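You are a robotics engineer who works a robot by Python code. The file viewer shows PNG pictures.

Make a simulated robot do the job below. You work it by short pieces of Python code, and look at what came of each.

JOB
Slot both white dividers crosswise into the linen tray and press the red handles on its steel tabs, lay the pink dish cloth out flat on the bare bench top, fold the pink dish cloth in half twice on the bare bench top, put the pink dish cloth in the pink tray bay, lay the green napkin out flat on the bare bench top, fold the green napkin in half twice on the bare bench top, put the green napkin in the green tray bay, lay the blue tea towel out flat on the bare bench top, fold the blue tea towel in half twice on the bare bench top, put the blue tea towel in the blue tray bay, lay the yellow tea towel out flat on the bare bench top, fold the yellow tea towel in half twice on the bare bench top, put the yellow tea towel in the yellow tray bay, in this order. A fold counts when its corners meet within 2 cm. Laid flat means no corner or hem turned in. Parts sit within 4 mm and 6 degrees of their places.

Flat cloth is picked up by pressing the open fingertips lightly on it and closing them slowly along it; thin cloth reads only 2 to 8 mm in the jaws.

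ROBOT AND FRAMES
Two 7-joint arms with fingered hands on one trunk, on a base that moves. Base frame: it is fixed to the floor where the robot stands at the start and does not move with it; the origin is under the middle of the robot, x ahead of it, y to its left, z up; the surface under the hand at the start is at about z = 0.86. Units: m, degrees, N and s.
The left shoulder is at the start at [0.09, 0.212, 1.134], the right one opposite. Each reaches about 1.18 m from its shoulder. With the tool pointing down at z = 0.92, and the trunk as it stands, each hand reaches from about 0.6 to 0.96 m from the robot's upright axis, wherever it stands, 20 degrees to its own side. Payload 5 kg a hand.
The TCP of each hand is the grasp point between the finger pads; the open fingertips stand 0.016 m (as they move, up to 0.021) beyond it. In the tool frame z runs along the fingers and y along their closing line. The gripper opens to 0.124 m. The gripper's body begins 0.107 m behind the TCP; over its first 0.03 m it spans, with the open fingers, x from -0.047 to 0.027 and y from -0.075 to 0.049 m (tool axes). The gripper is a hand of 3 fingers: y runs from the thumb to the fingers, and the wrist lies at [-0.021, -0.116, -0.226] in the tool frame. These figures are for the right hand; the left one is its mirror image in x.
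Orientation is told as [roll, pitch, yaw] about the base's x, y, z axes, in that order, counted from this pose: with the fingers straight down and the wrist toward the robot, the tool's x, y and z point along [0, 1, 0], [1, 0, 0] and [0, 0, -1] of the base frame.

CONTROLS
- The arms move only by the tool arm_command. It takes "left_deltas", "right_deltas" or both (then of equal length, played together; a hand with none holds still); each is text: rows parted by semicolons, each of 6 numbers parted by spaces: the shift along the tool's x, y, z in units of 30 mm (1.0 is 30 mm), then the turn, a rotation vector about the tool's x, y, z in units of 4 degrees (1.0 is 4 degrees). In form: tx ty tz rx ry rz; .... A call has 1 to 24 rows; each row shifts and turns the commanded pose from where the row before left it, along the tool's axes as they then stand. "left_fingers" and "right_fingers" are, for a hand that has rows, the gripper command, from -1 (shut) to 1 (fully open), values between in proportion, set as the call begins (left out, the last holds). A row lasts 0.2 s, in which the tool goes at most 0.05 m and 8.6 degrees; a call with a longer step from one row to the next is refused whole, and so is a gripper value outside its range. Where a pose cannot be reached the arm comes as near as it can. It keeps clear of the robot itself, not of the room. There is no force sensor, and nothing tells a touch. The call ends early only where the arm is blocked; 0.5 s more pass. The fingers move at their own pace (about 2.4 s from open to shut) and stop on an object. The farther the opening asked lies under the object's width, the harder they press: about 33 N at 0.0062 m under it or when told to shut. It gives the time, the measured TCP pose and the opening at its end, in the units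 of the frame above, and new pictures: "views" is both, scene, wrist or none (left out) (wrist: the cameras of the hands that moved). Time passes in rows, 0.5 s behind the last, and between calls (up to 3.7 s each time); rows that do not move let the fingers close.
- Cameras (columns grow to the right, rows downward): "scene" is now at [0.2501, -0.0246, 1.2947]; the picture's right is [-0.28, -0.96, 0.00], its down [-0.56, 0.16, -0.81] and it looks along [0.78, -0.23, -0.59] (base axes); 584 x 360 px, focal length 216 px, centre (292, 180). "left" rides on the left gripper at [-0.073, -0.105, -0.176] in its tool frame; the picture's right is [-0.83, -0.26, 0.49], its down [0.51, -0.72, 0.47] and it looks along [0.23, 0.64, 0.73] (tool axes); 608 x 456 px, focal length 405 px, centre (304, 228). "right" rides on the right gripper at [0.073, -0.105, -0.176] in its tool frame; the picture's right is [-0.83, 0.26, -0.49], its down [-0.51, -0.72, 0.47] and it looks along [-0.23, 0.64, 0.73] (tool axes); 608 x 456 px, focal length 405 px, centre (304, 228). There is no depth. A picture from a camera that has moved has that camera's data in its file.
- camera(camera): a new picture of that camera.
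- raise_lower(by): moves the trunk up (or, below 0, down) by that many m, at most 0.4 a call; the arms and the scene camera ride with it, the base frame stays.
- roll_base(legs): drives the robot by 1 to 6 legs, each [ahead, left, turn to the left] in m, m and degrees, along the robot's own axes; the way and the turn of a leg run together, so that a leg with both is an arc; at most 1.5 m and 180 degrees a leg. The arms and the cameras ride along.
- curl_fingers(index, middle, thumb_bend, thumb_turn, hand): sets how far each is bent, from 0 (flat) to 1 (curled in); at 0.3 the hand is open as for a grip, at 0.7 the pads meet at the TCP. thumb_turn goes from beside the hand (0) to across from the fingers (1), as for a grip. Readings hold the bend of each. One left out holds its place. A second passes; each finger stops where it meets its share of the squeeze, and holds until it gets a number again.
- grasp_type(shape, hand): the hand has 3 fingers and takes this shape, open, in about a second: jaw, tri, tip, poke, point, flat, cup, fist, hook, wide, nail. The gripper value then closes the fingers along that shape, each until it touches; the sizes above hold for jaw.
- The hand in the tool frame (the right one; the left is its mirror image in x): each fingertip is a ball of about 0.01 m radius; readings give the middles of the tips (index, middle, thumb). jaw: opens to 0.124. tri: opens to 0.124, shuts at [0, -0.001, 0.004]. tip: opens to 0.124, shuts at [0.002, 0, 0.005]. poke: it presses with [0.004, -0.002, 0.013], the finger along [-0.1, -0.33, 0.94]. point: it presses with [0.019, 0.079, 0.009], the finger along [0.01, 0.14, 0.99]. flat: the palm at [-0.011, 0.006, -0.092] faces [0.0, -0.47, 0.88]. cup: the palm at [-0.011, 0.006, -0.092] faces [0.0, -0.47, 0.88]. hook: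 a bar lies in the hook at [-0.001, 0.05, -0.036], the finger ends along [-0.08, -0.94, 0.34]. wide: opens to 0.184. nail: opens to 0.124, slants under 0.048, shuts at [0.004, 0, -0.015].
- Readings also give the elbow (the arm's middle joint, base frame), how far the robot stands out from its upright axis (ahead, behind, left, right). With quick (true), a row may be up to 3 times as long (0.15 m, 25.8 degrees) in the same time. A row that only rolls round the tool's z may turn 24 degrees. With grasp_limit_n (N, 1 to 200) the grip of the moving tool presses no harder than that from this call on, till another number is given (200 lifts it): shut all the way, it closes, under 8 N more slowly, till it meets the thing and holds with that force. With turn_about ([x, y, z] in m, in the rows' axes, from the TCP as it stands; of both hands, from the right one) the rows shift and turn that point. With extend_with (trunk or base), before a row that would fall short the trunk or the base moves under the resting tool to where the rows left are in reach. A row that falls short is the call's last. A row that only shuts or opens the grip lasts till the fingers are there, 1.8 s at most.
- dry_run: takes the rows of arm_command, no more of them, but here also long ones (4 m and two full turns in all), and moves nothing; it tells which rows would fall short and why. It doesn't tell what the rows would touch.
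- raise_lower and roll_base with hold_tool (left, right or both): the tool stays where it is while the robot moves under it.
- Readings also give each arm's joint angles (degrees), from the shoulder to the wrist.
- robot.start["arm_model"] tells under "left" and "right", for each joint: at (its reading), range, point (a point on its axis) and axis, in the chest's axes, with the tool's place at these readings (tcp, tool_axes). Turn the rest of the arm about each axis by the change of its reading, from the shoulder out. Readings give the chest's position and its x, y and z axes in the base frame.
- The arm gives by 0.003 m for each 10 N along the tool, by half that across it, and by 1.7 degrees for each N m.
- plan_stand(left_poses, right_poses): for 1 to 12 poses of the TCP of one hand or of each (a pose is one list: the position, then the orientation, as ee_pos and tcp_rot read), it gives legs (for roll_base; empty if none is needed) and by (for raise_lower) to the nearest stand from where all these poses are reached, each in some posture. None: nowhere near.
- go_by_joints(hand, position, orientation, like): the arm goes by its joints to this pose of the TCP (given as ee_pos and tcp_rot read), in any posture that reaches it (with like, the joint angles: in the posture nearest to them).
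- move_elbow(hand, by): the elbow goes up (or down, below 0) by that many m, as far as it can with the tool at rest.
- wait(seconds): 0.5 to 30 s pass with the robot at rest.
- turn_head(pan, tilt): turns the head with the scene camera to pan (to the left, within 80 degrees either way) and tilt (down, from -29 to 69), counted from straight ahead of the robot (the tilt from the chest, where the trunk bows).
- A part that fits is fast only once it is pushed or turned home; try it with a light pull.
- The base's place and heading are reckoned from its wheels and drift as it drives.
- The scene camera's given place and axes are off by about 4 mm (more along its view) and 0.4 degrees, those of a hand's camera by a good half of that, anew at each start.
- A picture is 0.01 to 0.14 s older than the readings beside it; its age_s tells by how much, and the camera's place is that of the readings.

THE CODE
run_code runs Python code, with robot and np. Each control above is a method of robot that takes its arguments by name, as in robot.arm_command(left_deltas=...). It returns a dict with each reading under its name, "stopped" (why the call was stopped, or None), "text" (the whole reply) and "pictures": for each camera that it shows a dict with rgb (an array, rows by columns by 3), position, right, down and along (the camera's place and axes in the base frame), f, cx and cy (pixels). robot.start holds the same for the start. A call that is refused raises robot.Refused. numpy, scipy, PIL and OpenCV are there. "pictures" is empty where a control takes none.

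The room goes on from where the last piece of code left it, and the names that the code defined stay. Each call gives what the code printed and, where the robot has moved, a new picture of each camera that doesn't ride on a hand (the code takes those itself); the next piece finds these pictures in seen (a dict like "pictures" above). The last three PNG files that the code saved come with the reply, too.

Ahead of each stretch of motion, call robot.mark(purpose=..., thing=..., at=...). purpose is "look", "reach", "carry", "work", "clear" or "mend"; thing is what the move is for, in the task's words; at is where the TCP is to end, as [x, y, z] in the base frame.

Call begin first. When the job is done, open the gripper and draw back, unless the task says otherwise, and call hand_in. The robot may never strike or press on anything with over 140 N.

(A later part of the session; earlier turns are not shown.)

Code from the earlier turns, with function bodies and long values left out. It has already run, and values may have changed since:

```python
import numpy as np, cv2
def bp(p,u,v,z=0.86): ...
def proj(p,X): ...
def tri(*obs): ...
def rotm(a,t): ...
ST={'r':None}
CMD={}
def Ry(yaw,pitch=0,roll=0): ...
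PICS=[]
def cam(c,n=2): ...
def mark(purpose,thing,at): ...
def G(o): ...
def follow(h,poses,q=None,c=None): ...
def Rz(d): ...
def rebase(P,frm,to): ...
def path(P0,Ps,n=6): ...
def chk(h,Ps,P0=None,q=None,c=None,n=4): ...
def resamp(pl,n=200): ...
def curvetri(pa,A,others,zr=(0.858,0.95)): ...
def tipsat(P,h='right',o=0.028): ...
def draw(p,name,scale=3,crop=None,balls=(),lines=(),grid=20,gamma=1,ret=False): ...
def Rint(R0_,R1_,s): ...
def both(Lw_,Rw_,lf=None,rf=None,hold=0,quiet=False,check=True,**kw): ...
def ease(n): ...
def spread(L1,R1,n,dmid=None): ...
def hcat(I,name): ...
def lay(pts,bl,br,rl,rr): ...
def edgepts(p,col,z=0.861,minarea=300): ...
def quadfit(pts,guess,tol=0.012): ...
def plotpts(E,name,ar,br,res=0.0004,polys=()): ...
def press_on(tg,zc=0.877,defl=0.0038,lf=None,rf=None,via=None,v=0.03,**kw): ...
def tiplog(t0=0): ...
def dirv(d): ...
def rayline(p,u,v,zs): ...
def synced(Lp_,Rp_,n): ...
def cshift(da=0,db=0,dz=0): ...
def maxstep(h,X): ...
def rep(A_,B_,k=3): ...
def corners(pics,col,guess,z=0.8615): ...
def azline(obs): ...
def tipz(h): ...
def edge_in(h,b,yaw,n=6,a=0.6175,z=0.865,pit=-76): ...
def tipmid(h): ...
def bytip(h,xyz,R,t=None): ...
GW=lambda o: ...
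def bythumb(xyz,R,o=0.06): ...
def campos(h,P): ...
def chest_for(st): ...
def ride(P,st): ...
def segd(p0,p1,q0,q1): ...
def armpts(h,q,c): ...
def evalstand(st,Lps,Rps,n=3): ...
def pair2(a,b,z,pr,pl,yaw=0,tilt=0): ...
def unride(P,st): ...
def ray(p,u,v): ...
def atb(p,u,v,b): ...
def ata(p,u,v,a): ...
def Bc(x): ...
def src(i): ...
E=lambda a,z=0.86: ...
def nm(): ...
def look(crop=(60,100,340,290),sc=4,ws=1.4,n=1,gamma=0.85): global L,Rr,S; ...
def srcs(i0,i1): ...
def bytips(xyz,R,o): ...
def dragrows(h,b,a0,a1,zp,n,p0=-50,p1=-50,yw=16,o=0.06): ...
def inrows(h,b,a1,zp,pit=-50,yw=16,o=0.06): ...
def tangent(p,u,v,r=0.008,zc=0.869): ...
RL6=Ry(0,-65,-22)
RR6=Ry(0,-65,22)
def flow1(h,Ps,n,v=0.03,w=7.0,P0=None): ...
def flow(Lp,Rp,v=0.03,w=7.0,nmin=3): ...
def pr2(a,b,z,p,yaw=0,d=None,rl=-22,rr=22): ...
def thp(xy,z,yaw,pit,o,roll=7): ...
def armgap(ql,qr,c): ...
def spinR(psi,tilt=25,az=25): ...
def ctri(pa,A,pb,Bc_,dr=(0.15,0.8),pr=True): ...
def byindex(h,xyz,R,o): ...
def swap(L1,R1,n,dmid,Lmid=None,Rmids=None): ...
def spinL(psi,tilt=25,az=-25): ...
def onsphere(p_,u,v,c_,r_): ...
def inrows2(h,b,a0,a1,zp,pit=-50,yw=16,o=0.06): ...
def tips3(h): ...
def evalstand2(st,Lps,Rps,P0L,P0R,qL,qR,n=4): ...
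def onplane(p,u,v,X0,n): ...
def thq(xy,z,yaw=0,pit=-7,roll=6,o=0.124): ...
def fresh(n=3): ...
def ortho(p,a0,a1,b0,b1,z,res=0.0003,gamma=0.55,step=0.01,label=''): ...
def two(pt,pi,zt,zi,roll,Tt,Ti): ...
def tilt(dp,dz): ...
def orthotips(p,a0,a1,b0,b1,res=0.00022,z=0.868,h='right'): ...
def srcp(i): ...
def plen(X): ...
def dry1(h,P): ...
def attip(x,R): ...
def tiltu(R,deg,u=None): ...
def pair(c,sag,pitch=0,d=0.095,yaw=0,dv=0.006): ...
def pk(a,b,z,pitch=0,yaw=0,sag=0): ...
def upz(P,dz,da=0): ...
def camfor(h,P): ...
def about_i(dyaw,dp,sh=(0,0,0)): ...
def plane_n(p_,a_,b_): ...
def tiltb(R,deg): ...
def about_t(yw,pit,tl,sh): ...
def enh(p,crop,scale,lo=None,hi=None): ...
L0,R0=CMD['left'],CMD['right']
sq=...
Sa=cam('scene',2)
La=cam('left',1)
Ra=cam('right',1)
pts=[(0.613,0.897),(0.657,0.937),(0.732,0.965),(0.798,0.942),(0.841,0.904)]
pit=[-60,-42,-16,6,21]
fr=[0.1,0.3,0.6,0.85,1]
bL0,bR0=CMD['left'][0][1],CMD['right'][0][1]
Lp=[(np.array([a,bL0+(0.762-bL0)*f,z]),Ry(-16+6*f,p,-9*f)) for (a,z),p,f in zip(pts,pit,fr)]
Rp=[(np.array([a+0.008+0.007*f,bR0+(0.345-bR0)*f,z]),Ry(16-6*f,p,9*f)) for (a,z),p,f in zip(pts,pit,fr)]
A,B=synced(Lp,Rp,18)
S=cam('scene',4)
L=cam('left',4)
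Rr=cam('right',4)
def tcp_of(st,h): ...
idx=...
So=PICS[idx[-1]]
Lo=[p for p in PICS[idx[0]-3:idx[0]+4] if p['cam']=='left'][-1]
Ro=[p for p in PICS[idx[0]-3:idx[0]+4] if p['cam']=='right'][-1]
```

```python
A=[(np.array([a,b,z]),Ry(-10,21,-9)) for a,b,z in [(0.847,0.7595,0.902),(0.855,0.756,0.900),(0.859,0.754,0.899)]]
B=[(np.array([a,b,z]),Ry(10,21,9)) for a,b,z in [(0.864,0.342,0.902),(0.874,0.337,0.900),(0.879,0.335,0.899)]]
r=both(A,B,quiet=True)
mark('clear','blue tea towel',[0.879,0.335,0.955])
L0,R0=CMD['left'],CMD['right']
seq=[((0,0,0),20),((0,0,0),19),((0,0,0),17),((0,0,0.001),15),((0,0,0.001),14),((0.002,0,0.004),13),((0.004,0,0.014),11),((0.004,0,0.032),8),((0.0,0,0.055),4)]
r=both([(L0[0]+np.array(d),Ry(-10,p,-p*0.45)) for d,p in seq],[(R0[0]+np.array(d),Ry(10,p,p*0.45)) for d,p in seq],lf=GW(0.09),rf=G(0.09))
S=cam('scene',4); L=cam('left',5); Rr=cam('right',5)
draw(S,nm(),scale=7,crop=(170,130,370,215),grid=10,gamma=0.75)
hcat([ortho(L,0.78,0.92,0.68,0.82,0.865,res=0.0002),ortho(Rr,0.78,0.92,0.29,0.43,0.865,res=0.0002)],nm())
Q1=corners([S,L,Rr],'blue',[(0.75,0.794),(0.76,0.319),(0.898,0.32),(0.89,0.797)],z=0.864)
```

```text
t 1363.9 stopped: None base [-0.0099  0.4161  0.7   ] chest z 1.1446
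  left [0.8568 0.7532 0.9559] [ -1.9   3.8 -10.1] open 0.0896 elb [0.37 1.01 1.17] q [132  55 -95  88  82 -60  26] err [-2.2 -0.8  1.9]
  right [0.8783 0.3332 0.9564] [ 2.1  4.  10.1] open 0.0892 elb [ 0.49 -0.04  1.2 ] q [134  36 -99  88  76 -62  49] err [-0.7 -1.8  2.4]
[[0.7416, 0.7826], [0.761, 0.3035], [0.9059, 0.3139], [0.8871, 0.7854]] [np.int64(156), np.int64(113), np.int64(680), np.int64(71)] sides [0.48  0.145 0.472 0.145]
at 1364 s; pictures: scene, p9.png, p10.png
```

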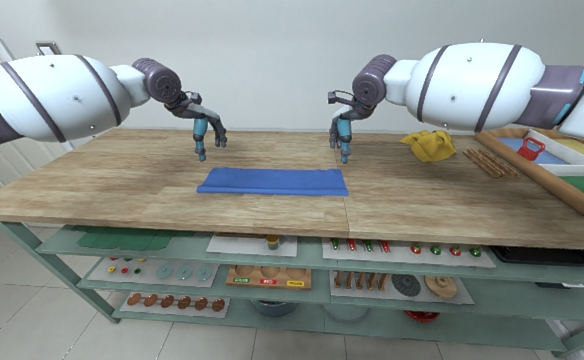

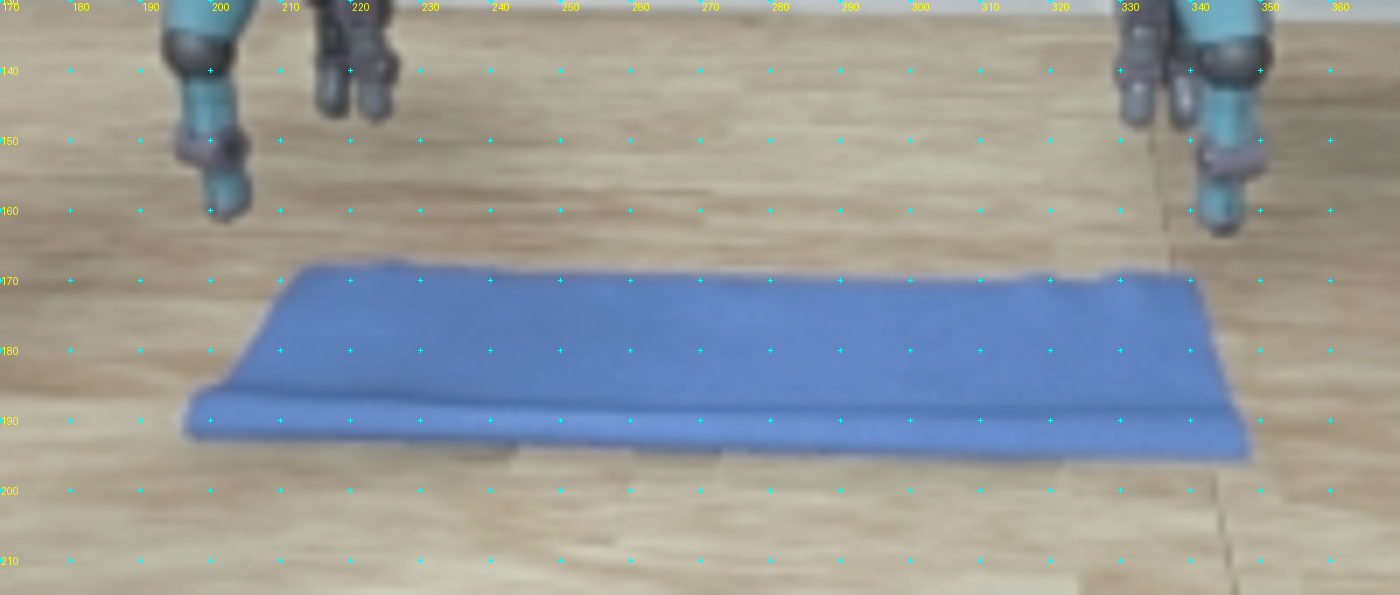

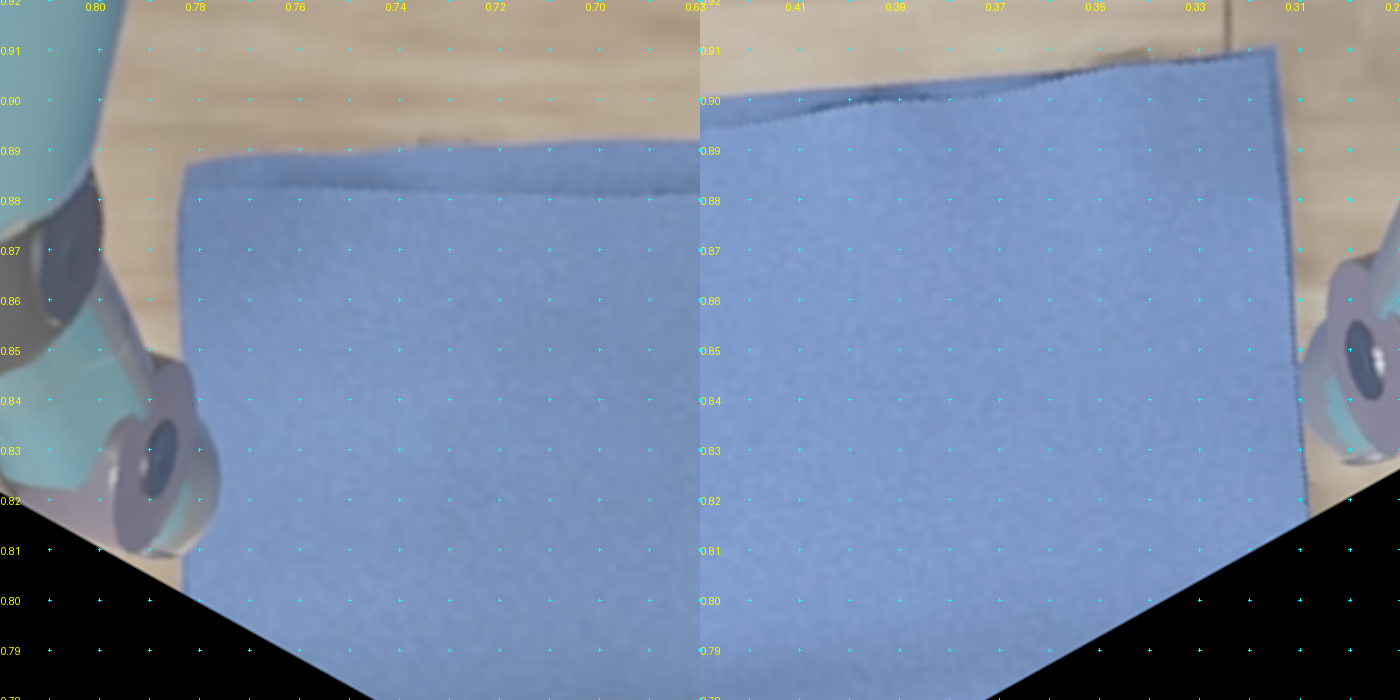

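```python
L=cam('left',8)
uv=np.array(proj(L,np.array([0.885,0.783,0.865]))).ravel(); print(uv)
cr=(int(uv[0])-45,int(uv[1])-50,int(uv[0])+65,int(uv[1])+45)
hcat([draw(L,None,scale=8,crop=cr,gamma=0.7,grid=10,ret=True),enh(L,cr,8)],nm())
for c_ in ((0.90,0.487),(0.80,0.487),(0.72,0.487)):
    out=[]
    o_=follow('left',path(CMD['left'],[(np.array([c_[0],c_[1],0.87]),Ry(-135,0,0))],12)); q=o_[-1][0]; out.append((-135,round(float(o_[-1][1]),3),np.round(q).astype(int).tolist()))
    for yw in (-105,-75,-45,-15,15,45,75,95):
        o_=follow('left',[(np.array([c_[0],c_[1],0.87]),Ry(y_,0,0)) for y_ in np.arange(yw-25,yw+1,5)],q); q=o_[-1][0]; out.append((yw,round(float(max(x[1] for x in o_)),3),np.round(q).astype(int).tolist()))
    print(c_,out)
```

```text
[313.1664 342.296 ]
(0.9, 0.487) [(-135, 0.003, [121, -3, -86, 5, 116, -109, -123]), (-105, 0.034, [121, -2, -82, 2, 118, -99, -100]), (-75, 0.079, [121, -1, -77, 2, 113, -87, -75]), (-45, 0.123, [122, -3, -74, 2, 100, -77, -47]), (-15, 0.152, [122, -6, -76, 2, 81, -71, -10]), (15, 0.157, [123, -12, -80, 2, 61, -76, 31]), (45, 0.15, [122, -16, -82, 2, 48, -88, 66]), (75, 0.118, [121, -17, -80, 2, 42, -100, 93]), (95, 0.089, [121, -17, -76, 2, 41, -108, 110])]
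(0.8, 0.487) [(-135, 0.0, [118, 24, -84, 62, 121, -95, -96]), (-105, 0.0, [118, 32, -85, 74, 118, -75, -68]), (-75, 0.0, [121, 39, -90, 87, 107, -56, -34]), (-45, 0.0, [127, 41, -98, 97, 83, -47, 14]), (-15, 0.0, [128, 39, -101, 103, 60, -59, 59]), (15, 0.0, [128, 34, -101, 103, 54, -79, 90]), (45, 0.0, [127, 27, -99, 97, 59, -98, 115]), (75, 0.0, [125, 20, -96, 86, 67, -113, 137]), (95, 0.0, [128, 16, -101, 78, 80, -114, 153])]
(0.72, 0.487) [(-135, 0.0, [118, 32, -85, 81, 122, -89, -87]), (-105, 0.0, [118, 40, -86, 91, 117, -70, -60]), (-75, 0.0, [121, 45, -91, 102, 102, -53, -24]), (-45, 0.0, [126, 47, -97, 111, 75, -49, 24]), (-15, 0.0, [126, 44, -97, 116, 55, -66, 65]), (15, 0.0, [125, 38, -97, 116, 52, -87, 95]), (45, 0.0, [124, 30, -95, 110, 57, -106, 121]), (75, 0.0, [127, 24, -98, 100, 73, -114, 148]), (95, 0.0, [131, 20, -103, 93, 86, -114, 165])]
at 1364 s; pictures: p11.png
```

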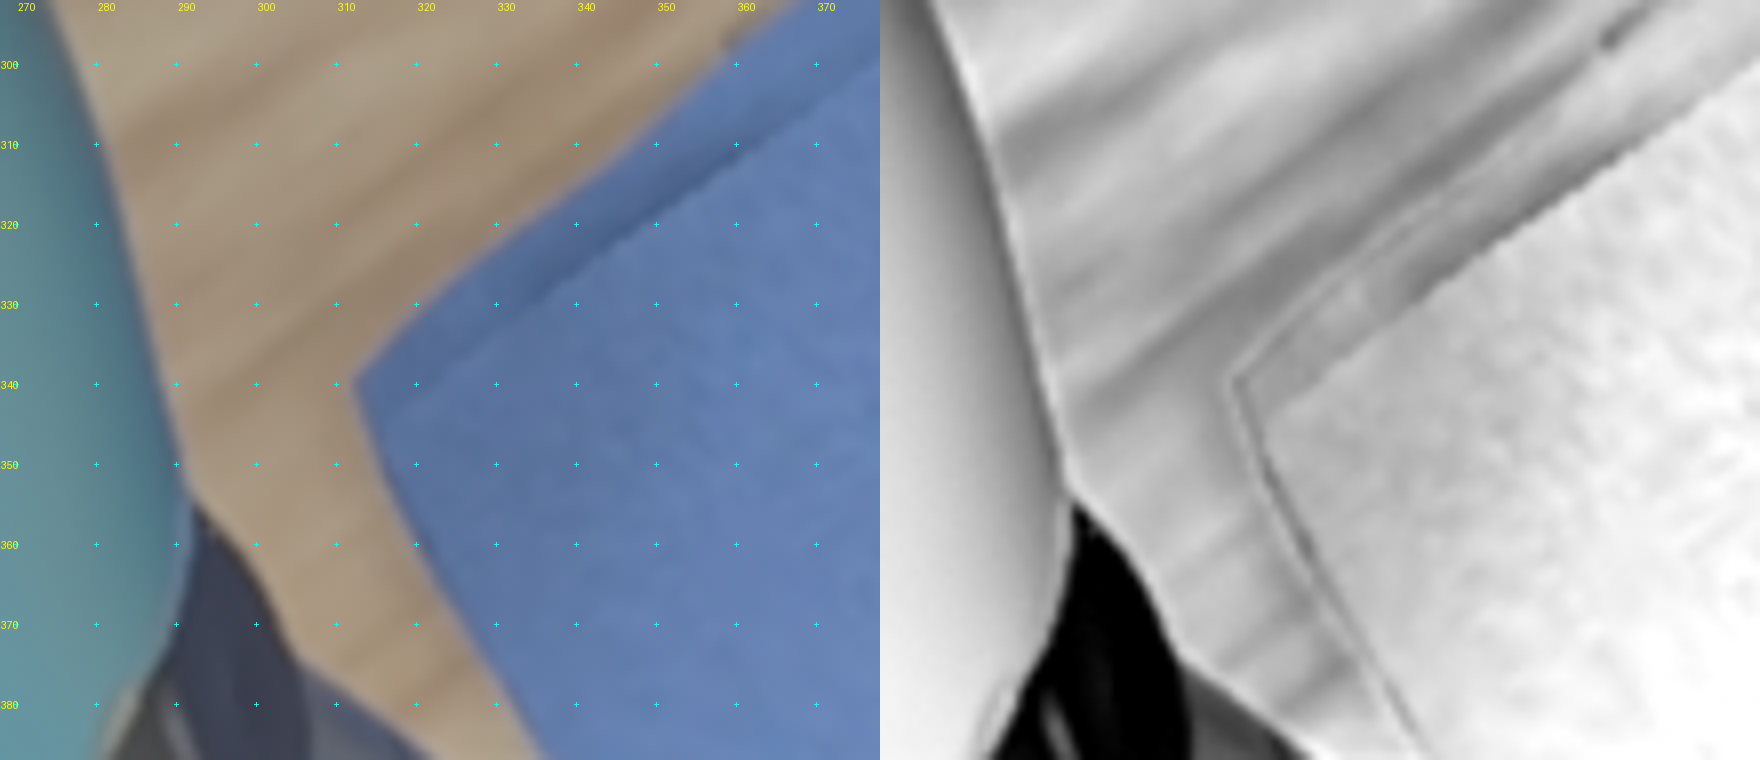

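```python
ctr=np.array([0.8245,0.547]); y0=-87.5
Rl=Ry(y0,0,0); T1=np.array([ctr[0]+0.002,ctr[1],0.872])
P0=CMD['left']
A=[(P0[0]*(1-s)+T1*s+[0,0,0.03*np.sin(np.pi*s**1.5)],Rint(P0[1],Rl,min(1,s*1.08))) for s in ease(15)]
Rp=[(np.array([0.75,0.27,0.975]),Ry(5,-15,12)),(np.array([0.635,0.22,0.925]),Ry(0,-45,22))]
_,B=synced(None,Rp,15)
mark('reach','blue tea towel',[T1[0],T1[1],0.85])
r=both(A,B,lf=1,rf=G(0.06),quiet=True)
print(np.round(tipz('left'),4).tolist(),ST['r']['left_opening'])
if r is not None and ST['r']['left_opening']>0.175:
    mark('work','blue tea towel',[0.833,0.485,0.85])
    P0=CMD['left']; zp=0.8495; p0=P0[0][:2].copy()
    A=[(np.r_[p0,0.859],P0[1]),(np.r_[p0,zp],P0[1])]
    for s in ease(19):
        A.append((np.array([p0[0]+(0.853-p0[0])*min(1,s*1.3),p0[1]+(0.485-p0[1])*s**1.3,zp]),Ry(y0+89.5*s,0,0)))
    A+=[(np.array([0.853-0.019*s,0.485,zp]),Ry(y0+89.5+0.8*s,0,0)) for s in (0.3,0.75,1.0)]
    r=both(A,None)
    look(crop=(200,120,360,250),sc=7,n=3)
    Q2=corners([S,L,Rr],'blue',[(0.60,0.555),(0.60,0.408),(1.07,0.42),(1.07,0.567)],z=0.864)
```

```text
[[0.8221, 0.446, 0.8894], [0.848, 0.4472, 0.8884], [0.8222, 0.6501, 0.8903]] 0.1838
t 1373.4 stopped: None base [-0.0099  0.4161  0.7   ] chest z 1.1445
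  left [0.8359 0.4845 0.8523] [0.1 0.1 2.9] open 0.1828 elb [0.49 0.87 1.14] q [126  34 -99  98  54 -69  75] err [ 1.9 -0.5  2.8]
  right [0.6347 0.2222 0.9244] [ 22.2 -44.9  -0. ] open 0.0602 elb [ 0.2  -0.26  1.09] q [104  80 -95 141 -25 -47 117] err [-0.3  2.2 -0.6]
[[0.5987, 0.5481], [0.5631, 0.4001], [1.0822, 0.4183], [1.0726, 0.5584]] [np.int64(5), np.int64(716), np.int64(141), np.int64(86)] sides [0.152 0.519 0.14  0.474]
at 1374 s; pictures: scene, p12.png, p13.png
```

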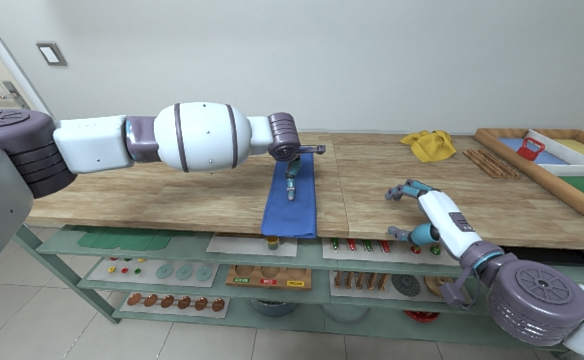

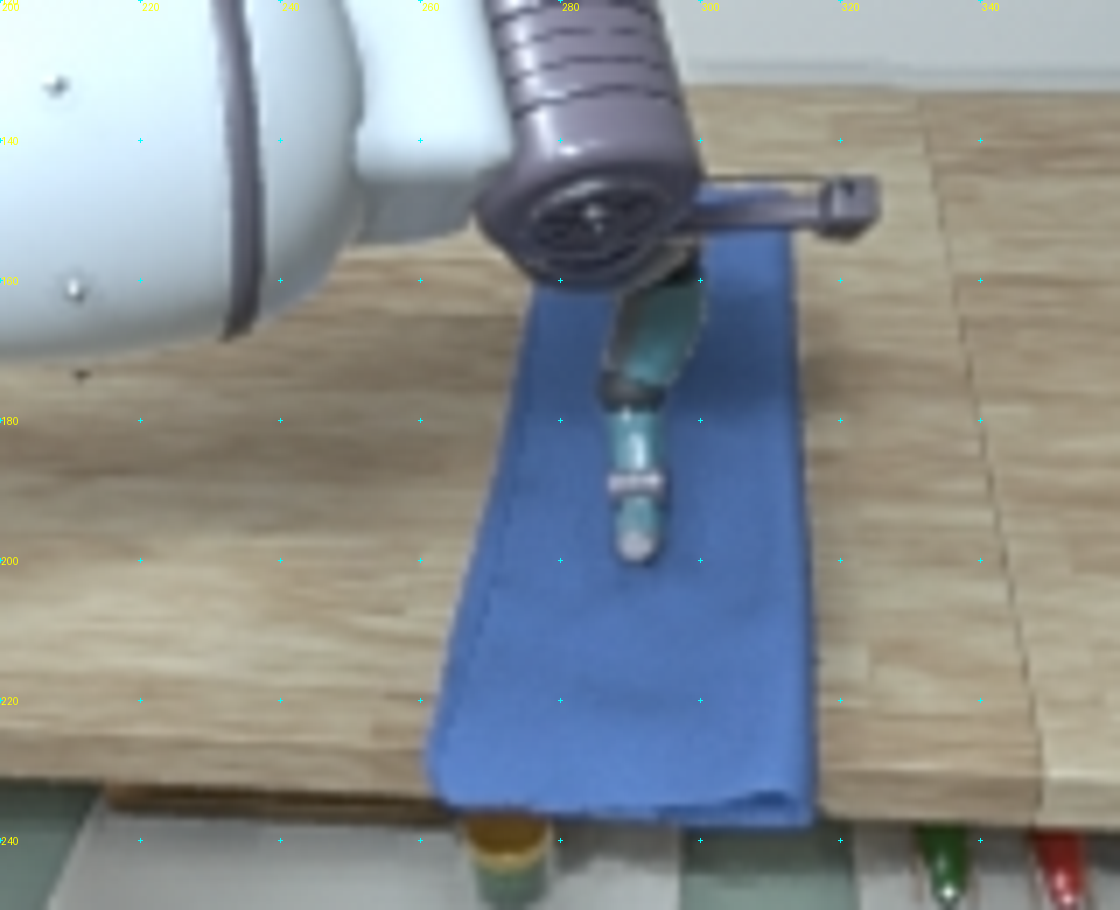

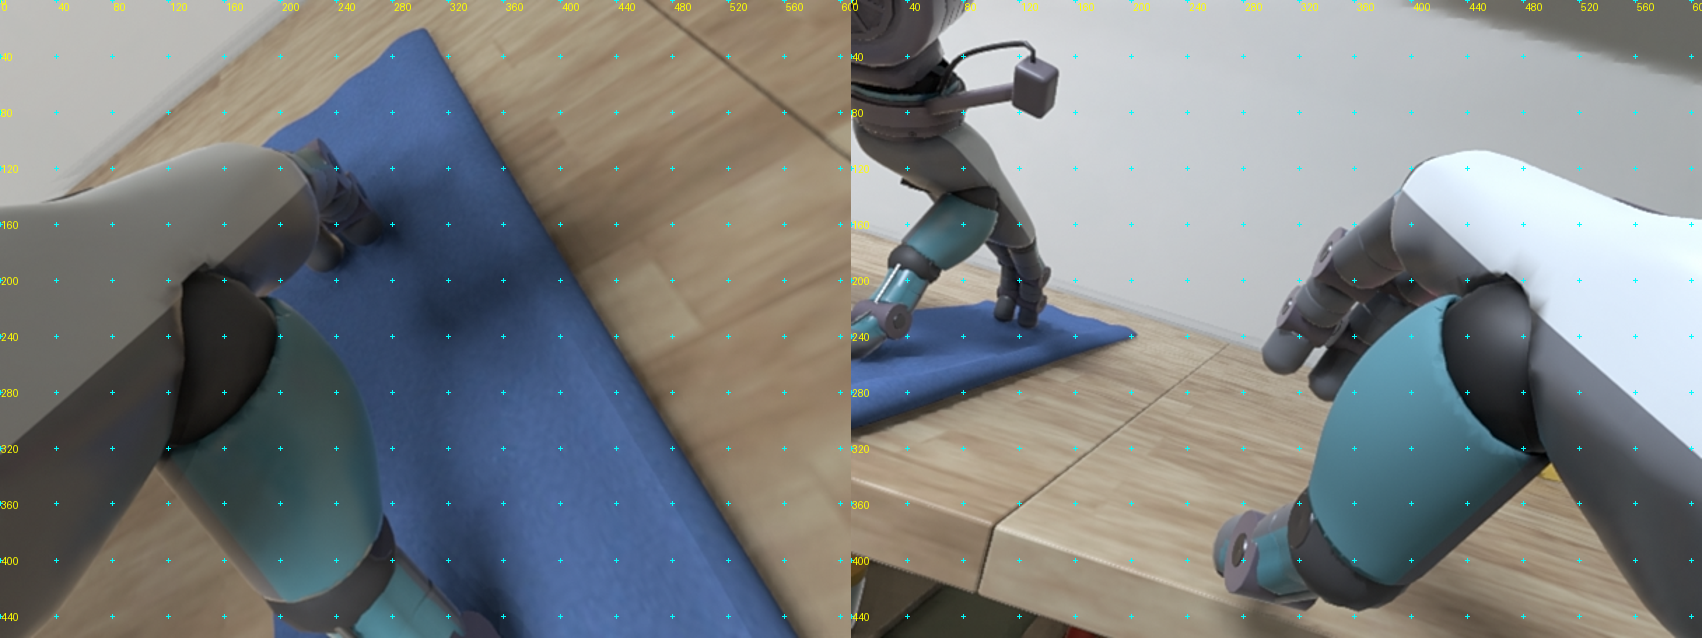

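```python
print('near L',np.round(bp(S,260.7,229,0.862),4),np.round(bp(S,263.5,235,0.855),4),'near R',np.round(bp(S,315.5,238,0.861),4))
P0=CMD['left']
r=both([(P0[0]+[0,0,dz_],P0[1]) for dz_ in (0.008,0.025,0.05)],None,quiet=True)
S3=cam('scene',6)
Lp=[(np.array([0.735,0.51,0.96]),Ry(1,-18,-10)),(np.array([0.640,0.535,0.945]),Ry(0,-52,-20)),(np.array([0.595,0.536,0.91]),Ry(0,-66,-23)),bythumb([0.570,0.531,0.833],Ry(0,-67,-23))]
Rp=[(np.array([0.62,0.30,0.92]),Ry(0,-54,22)),(np.array([0.598,0.38,0.90]),Ry(0,-61,22)),bythumb([0.572,0.426,0.833],RR6)]
A,B=flow(Lp,Rp,v=0.025)
mark('reach','blue tea towel',A[-1][0])
r=both(A,B,lf=GW(0.06))
L=cam('left',4); Rr=cam('right',4)
draw(S3,nm(),scale=14,crop=(245,205,330,250),grid=5,gamma=0.7)
hcat([draw(L,None,scale=3,crop=(250,180,560,420),gamma=0.6,grid=20,ret=True),draw(Rr,None,scale=3,crop=(50,180,360,420),gamma=0.6,grid=20,ret=True)],nm())
```

```text
near L [0.6118 0.5484 0.862 ] [0.5986 0.539  0.855 ] near R [0.5949 0.4058 0.861 ]
t 1378.5 stopped: None base [-0.01    0.4161  0.7   ] chest z 1.1477
  left [0.5836 0.5322 0.8711] [-22.6 -67.   -0.1] open 0.0595 elb [0.27 1.04 1.  ] q [  92   64 -106  137  -68  -71  124] err [ 0.2  0.  -0.7]
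  right [0.5877 0.4243 0.8709] [ 22.8 -64.9  -0.6] open 0.0602 elb [ 0.37 -0.11  0.93] q [  90   47 -102  136  -58  -79  110] err [ 0.9 -0.6 -0.4]
at 1379 s; pictures: scene, p14.png, p15.png
```

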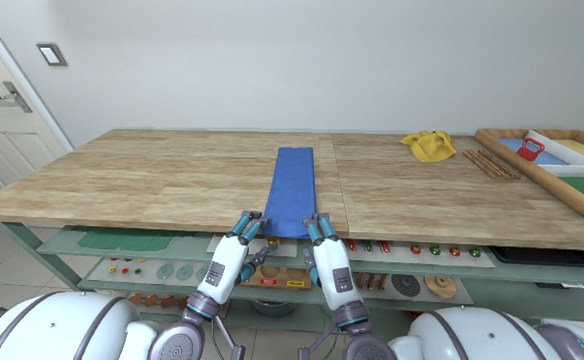

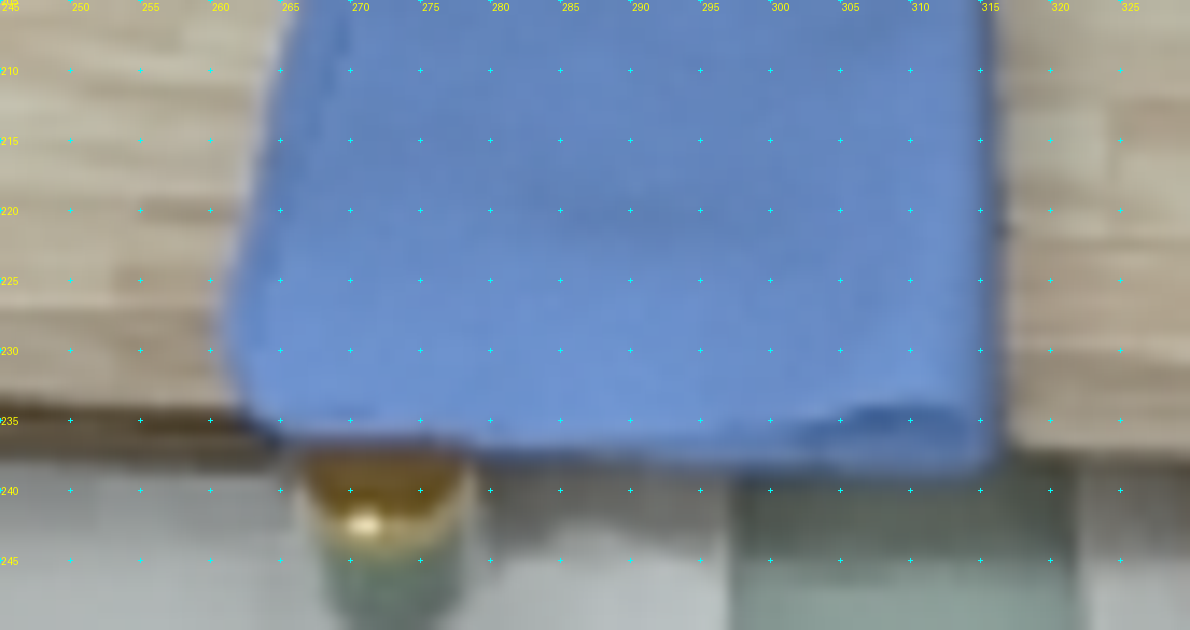

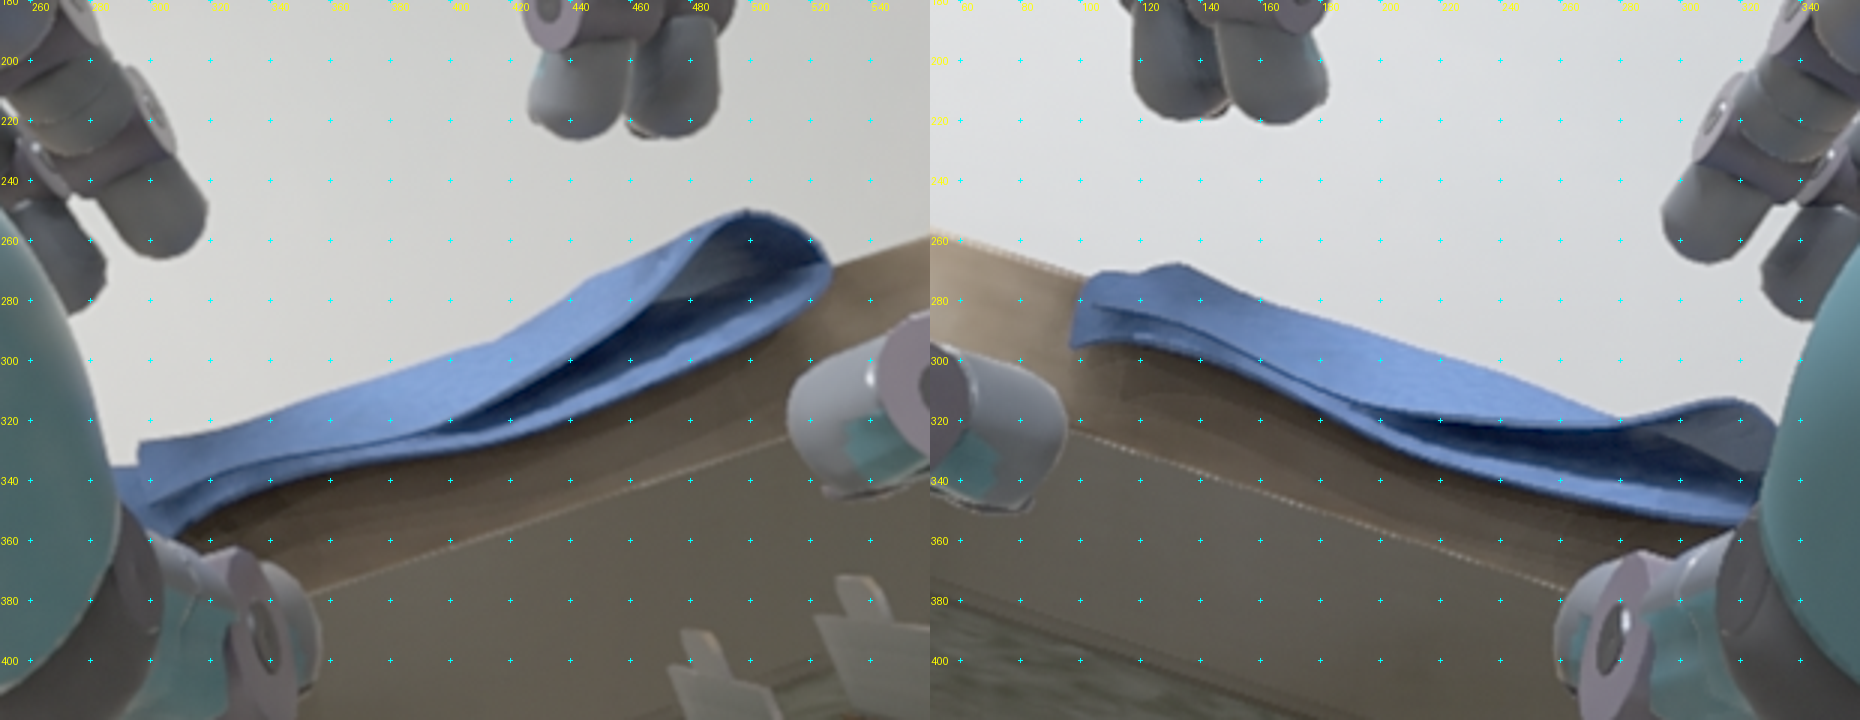

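```python
XT,e=tri((L,299,347.5),(Rr,103.5,282)); print('T',np.round(XT,4),np.round(e,1).tolist())
XB,e=tri((S3,263.5,235.5),(Rr,97,296)); print('B',np.round(XB,4),np.round(e,1).tolist())
bl=float(np.clip(XT[1]-0.016,0.517,0.528)); br=0.423; zl=min(0.827,XB[2]-0.018); print(bl,zl)
A=[bythumb([0.574,(0.531+bl)/2,0.829],RL6),bythumb([0.587,bl,zl],RL6),bythumb([0.601,bl,zl],RL6),bythumb([0.605,bl,zl+0.002],RL6)]
B=[bythumb([0.576,0.425,0.830],RR6),bythumb([0.589,br,0.828],RR6),bythumb([0.601,br,0.828],RR6),bythumb([0.604,br,0.828],RR6)]
mark('reach','blue tea towel',A[-1][0])
r=both(A,B,quiet=True)
L0,R0=CMD['left'],CMD['right']; dz0=0.827-zl
A=[(L0[0]+[da,0,dz+dz0*0.7],L0[1]) for da,dz in [(0.001,0),(0.001,0.0),(0.0,0.001),(-0.002,0.002),(-0.004,0.002),(-0.005,0.002),(-0.005,0.003),(-0.006,0.004),(-0.006,0.005)]]
B=[(R0[0]+[da,0,dz],R0[1]) for da,dz in [(0.0,0),(0.0,0),(-0.001,0),(-0.002,0),(-0.003,0.0),(-0.004,0.0),(-0.004,0.001),(-0.005,0.002),(-0.005,0.003)]]
r=both(A,B,lf=-1,rf=-1,grasp_limit_n=12,quiet=True)
for h in ('left','right'): print(h,np.round(tipz(h),4).tolist(),ST['r'][h+'_bend'])
S=cam('scene',3); L=cam('left',3); Rr=cam('right',3)
draw(S,nm(),scale=7,crop=(220,140,350,260),grid=10,gamma=0.75)
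hcat([draw(L,None,scale=3,crop=(250,180,560,400),gamma=0.6,grid=20,ret=True),draw(Rr,None,scale=3,crop=(50,180,360,400),gamma=0.6,grid=20,ret=True)],nm())
Q2=corners([S],'blue',[(0.60,0.548),(0.597,0.405),(1.07,0.418),(1.07,0.56)],z=0.864)
```

```text
T [0.6059 0.5412 0.8544] [[0.6, 1.7], [0.5, -1.6]]
B [0.6066 0.5416 0.845 ] [[-0.0, 0.0], [0.1, -0.0]]
0.5251826285176072 0.827
left [[0.6179, 0.5163, 0.878], [0.6262, 0.5387, 0.8745], [0.6122, 0.5235, 0.8583]] [0.69, 0.7, 0.7, 1.0]
right [[0.6216, 0.4302, 0.8761], [0.6299, 0.4079, 0.8727], [0.6149, 0.4237, 0.858]] [0.68, 0.7, 0.7, 1.0]
[[0.6, 0.5486], [0.5969, 0.4016], [1.0731, 0.4184], [1.0647, 0.5601]] [np.int64(1), np.int64(66), np.int64(30), np.int64(66)] sides [0.147 0.476 0.142 0.465]
at 1385 s; pictures: scene, p16.png, p17.png
```

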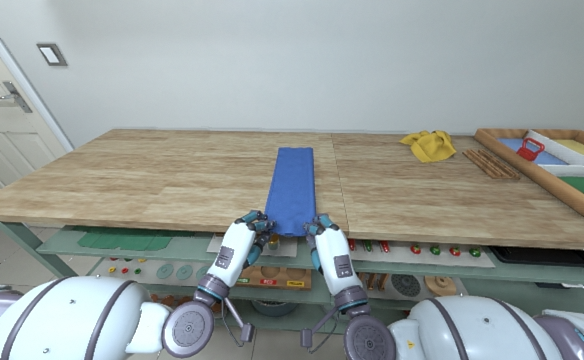

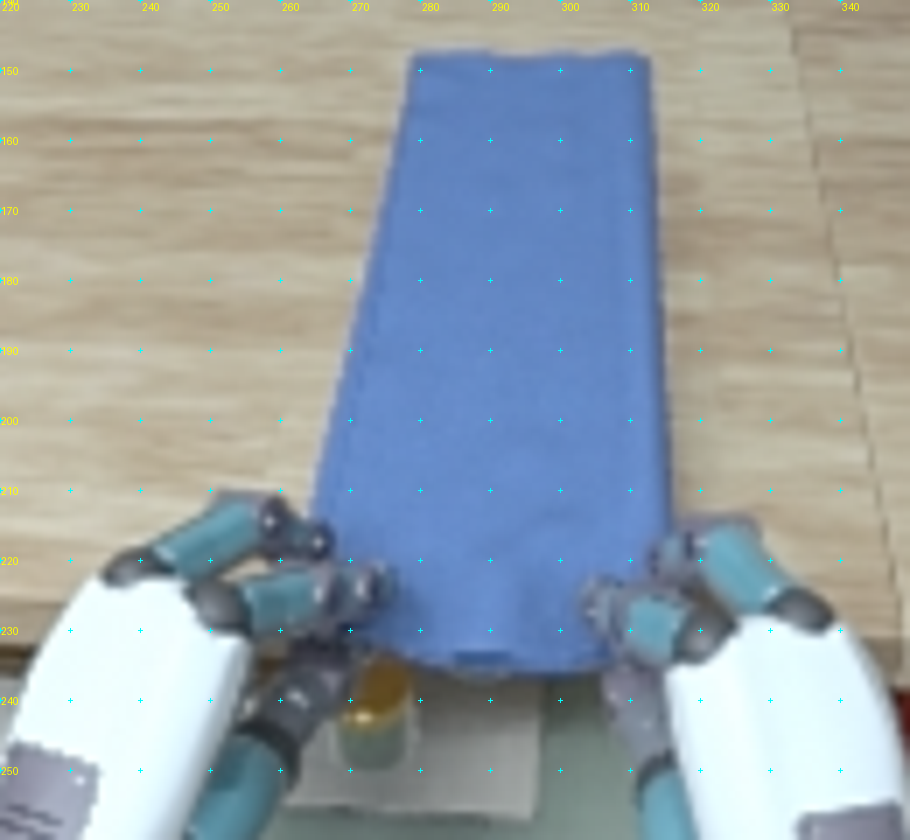

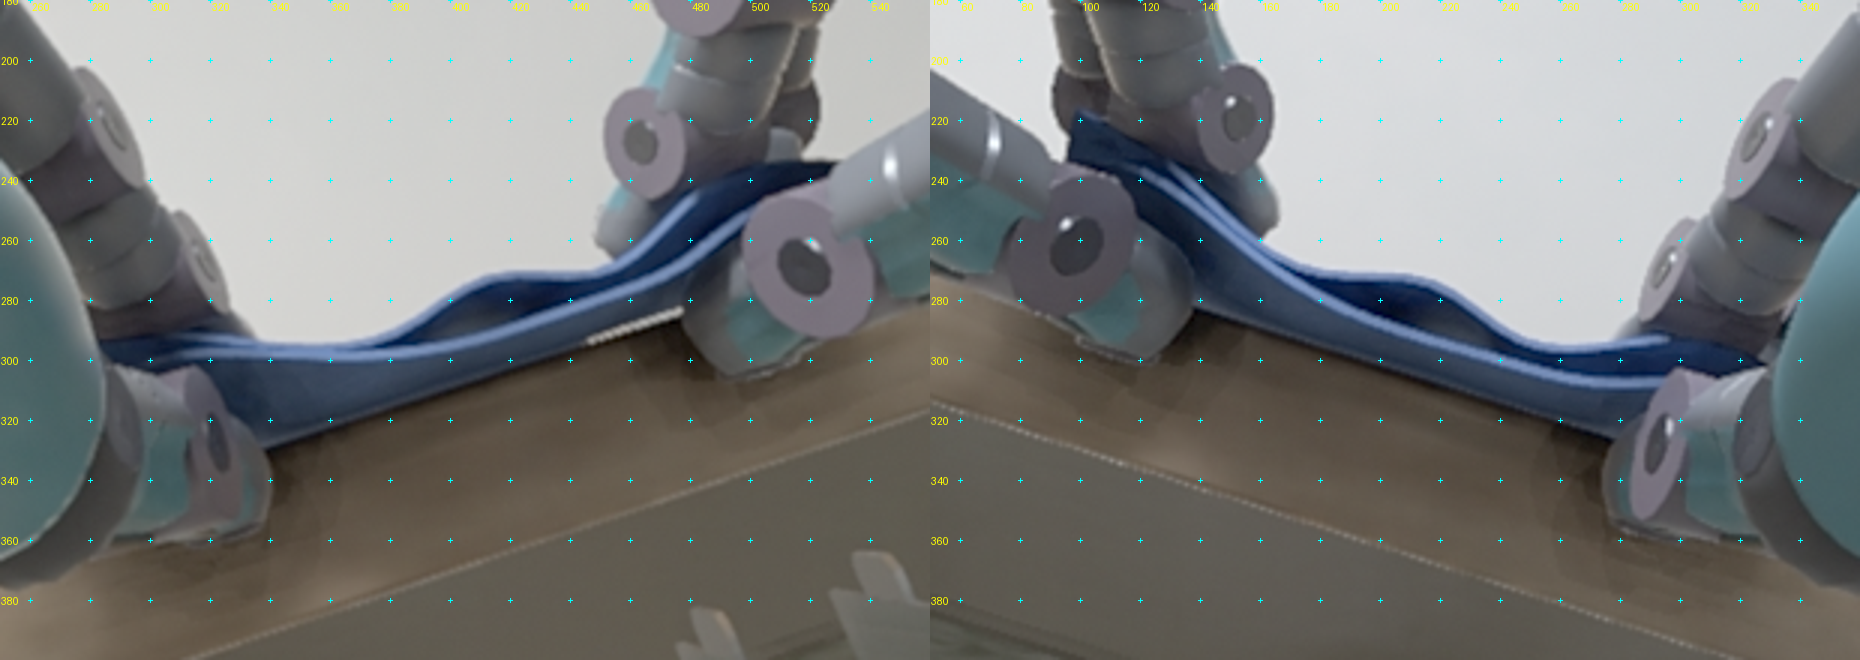

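```python
DB=CMD['left'][0][1]-CMD['right'][0][1]; bm=(CMD['left'][0][1]+CMD['right'][0][1])/2; print(DB,bm)
Ws=[pr2(0.622,bm,0.905,-64),pr2(0.655,bm+0.001,0.95,-58),pr2(0.683,bm+0.002,1.02,-42),pr2(0.695,bm+0.002,1.092,-27),pr2(0.75,bm+0.004,1.097,-17),pr2(0.812,bm+0.006,1.055,-6),pr2(0.88,bm+0.008,0.995,5,0.5),pr2(0.930,bm+0.010,0.958,13,1.2)]
A,B=flow([w[0] for w in Ws],[w[1] for w in Ws],v=0.026); print(len(A))
mark('work','blue tea towel',[0.99,bm-0.04,0.902])
r=both(A,B)
S=cam('scene',3); L=cam('left',3); Rr=cam('right',3)
draw(S,nm(),scale=7,crop=(230,110,360,220),grid=10,gamma=0.75)
hcat([ortho(L,0.86,1.08,0.38,0.60,0.865,res=0.00028,step=0.02),ortho(Rr,0.86,1.08,0.38,0.60,0.865,res=0.00028,step=0.02)],nm())
```

```text
0.10443026807810274 0.47409131425880363
25
t 1392.0 stopped: None base [-0.01    0.4161  0.7   ] chest z 1.1434
  left [0.93   0.5354 0.9554] [-21.7  13.    1.3] open 0.0 elb [0.49 0.87 1.18] q [130  34 -95  72  93 -59  48] err [ 1.1 -0.9 -2.6]
  right [0.9328 0.4306 0.9579] [22.5 12.9  1.4] open 0.0002 elb [0.53 0.04 1.12] q [122  25 -80  69  81 -67  53] err [ 1.7 -1.3 -0.1]
at 1392 s; pictures: scene, p18.png, p19.png
```

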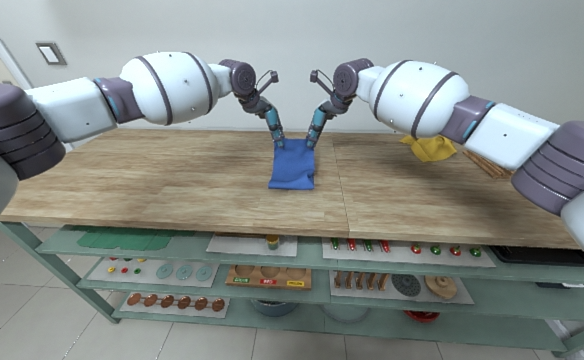

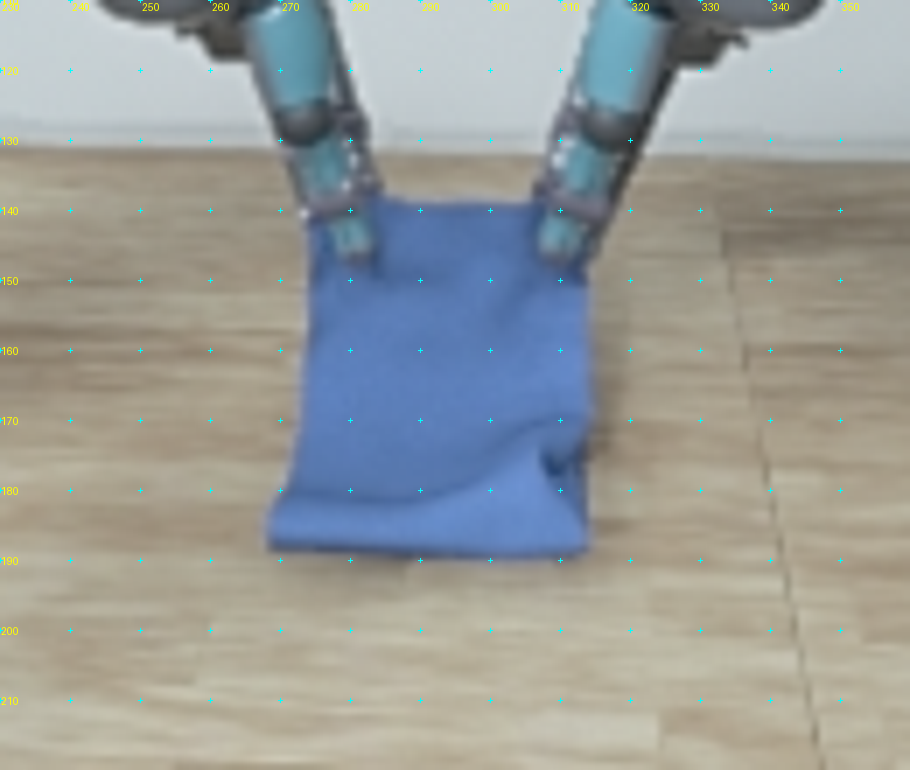

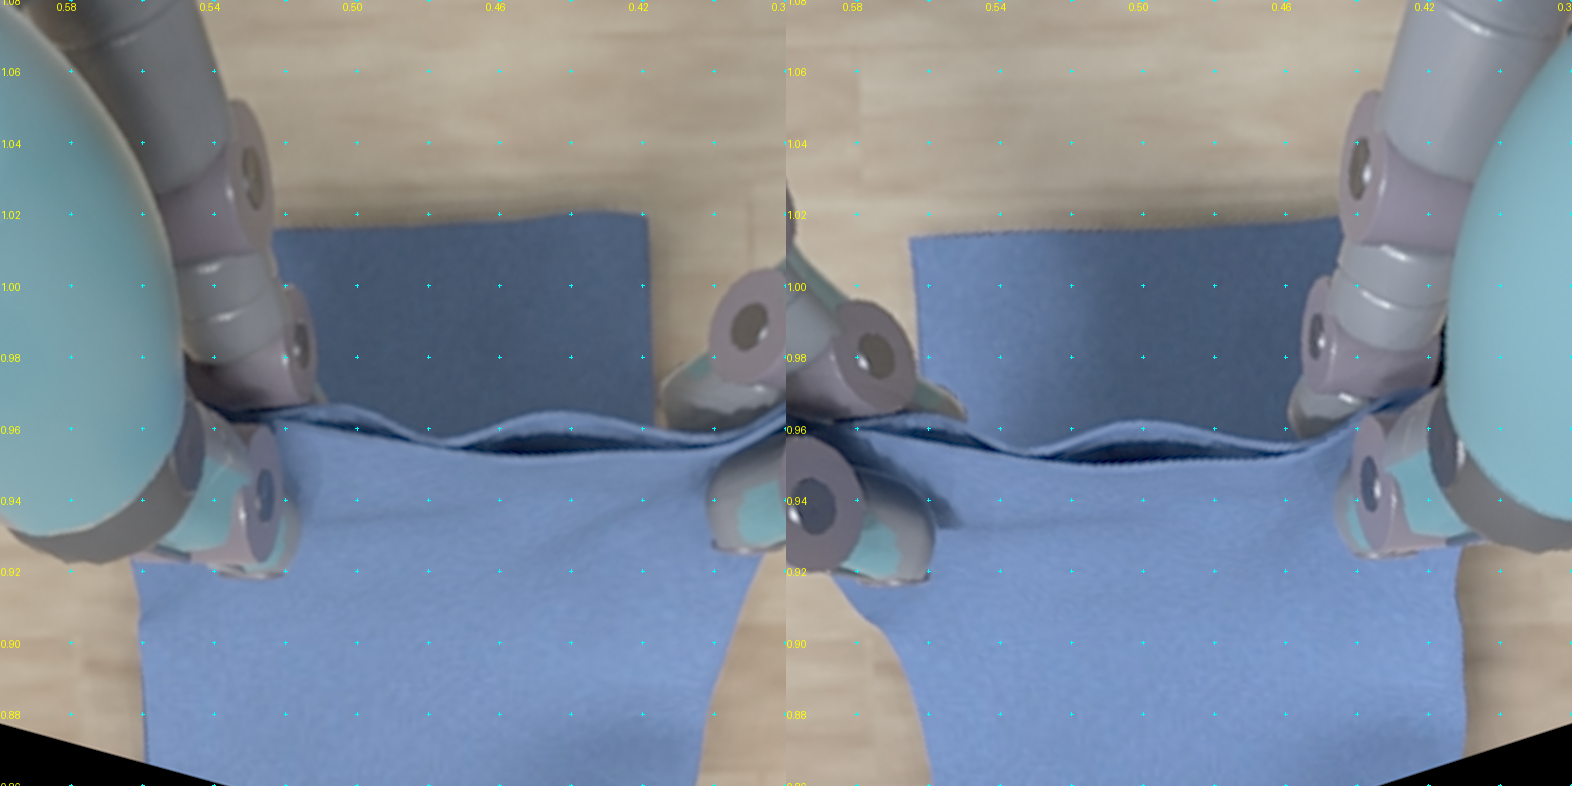

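```python
Ws=[pr2(0.960,0.490,0.928,19,2.2),pr2(0.980,0.4925,0.906,22,2.6)]
A,B=flow([w[0] for w in Ws],[w[1] for w in Ws],v=0.02); print(len(A))
r=both(A,B)
S=cam('scene',4); L=cam('left',3); Rr=cam('right',3)
draw(S,nm(),scale=10,crop=(250,125,340,200),grid=10,gamma=0.75)
hcat([ortho(L,0.88,1.06,0.38,0.60,0.865,res=0.00026,step=0.02),ortho(Rr,0.88,1.06,0.38,0.60,0.865,res=0.00026,step=0.02)],nm())
print('crease',[tangent(S,u,v,0.01,0.871).tolist() for u,v in [(270,186.5),(290,187),(312,187.3)]])
```

```text
6
t 1394.3 stopped: None base [-0.01    0.4161  0.7   ] chest z 1.1461
  left [0.9767 0.5446 0.9046] [-21.6  22.    2.7] open 0.0 elb [0.53 0.8  1.14] q [125  24 -93  50 101 -66  37] err [-0.9 -0.1 -1.4]
  right [0.9843 0.4387 0.9052] [21.8 22.   2.4] open 0.0002 elb [0.55 0.15 1.11] q [120  12 -78  41  88 -72  37] err [ 1.9 -1.6 -0.8]
crease [[0.7895, 0.5549], [0.7919, 0.489], [0.7958, 0.4172]]
at 1394 s; pictures: scene, p20.png, p21.png
```

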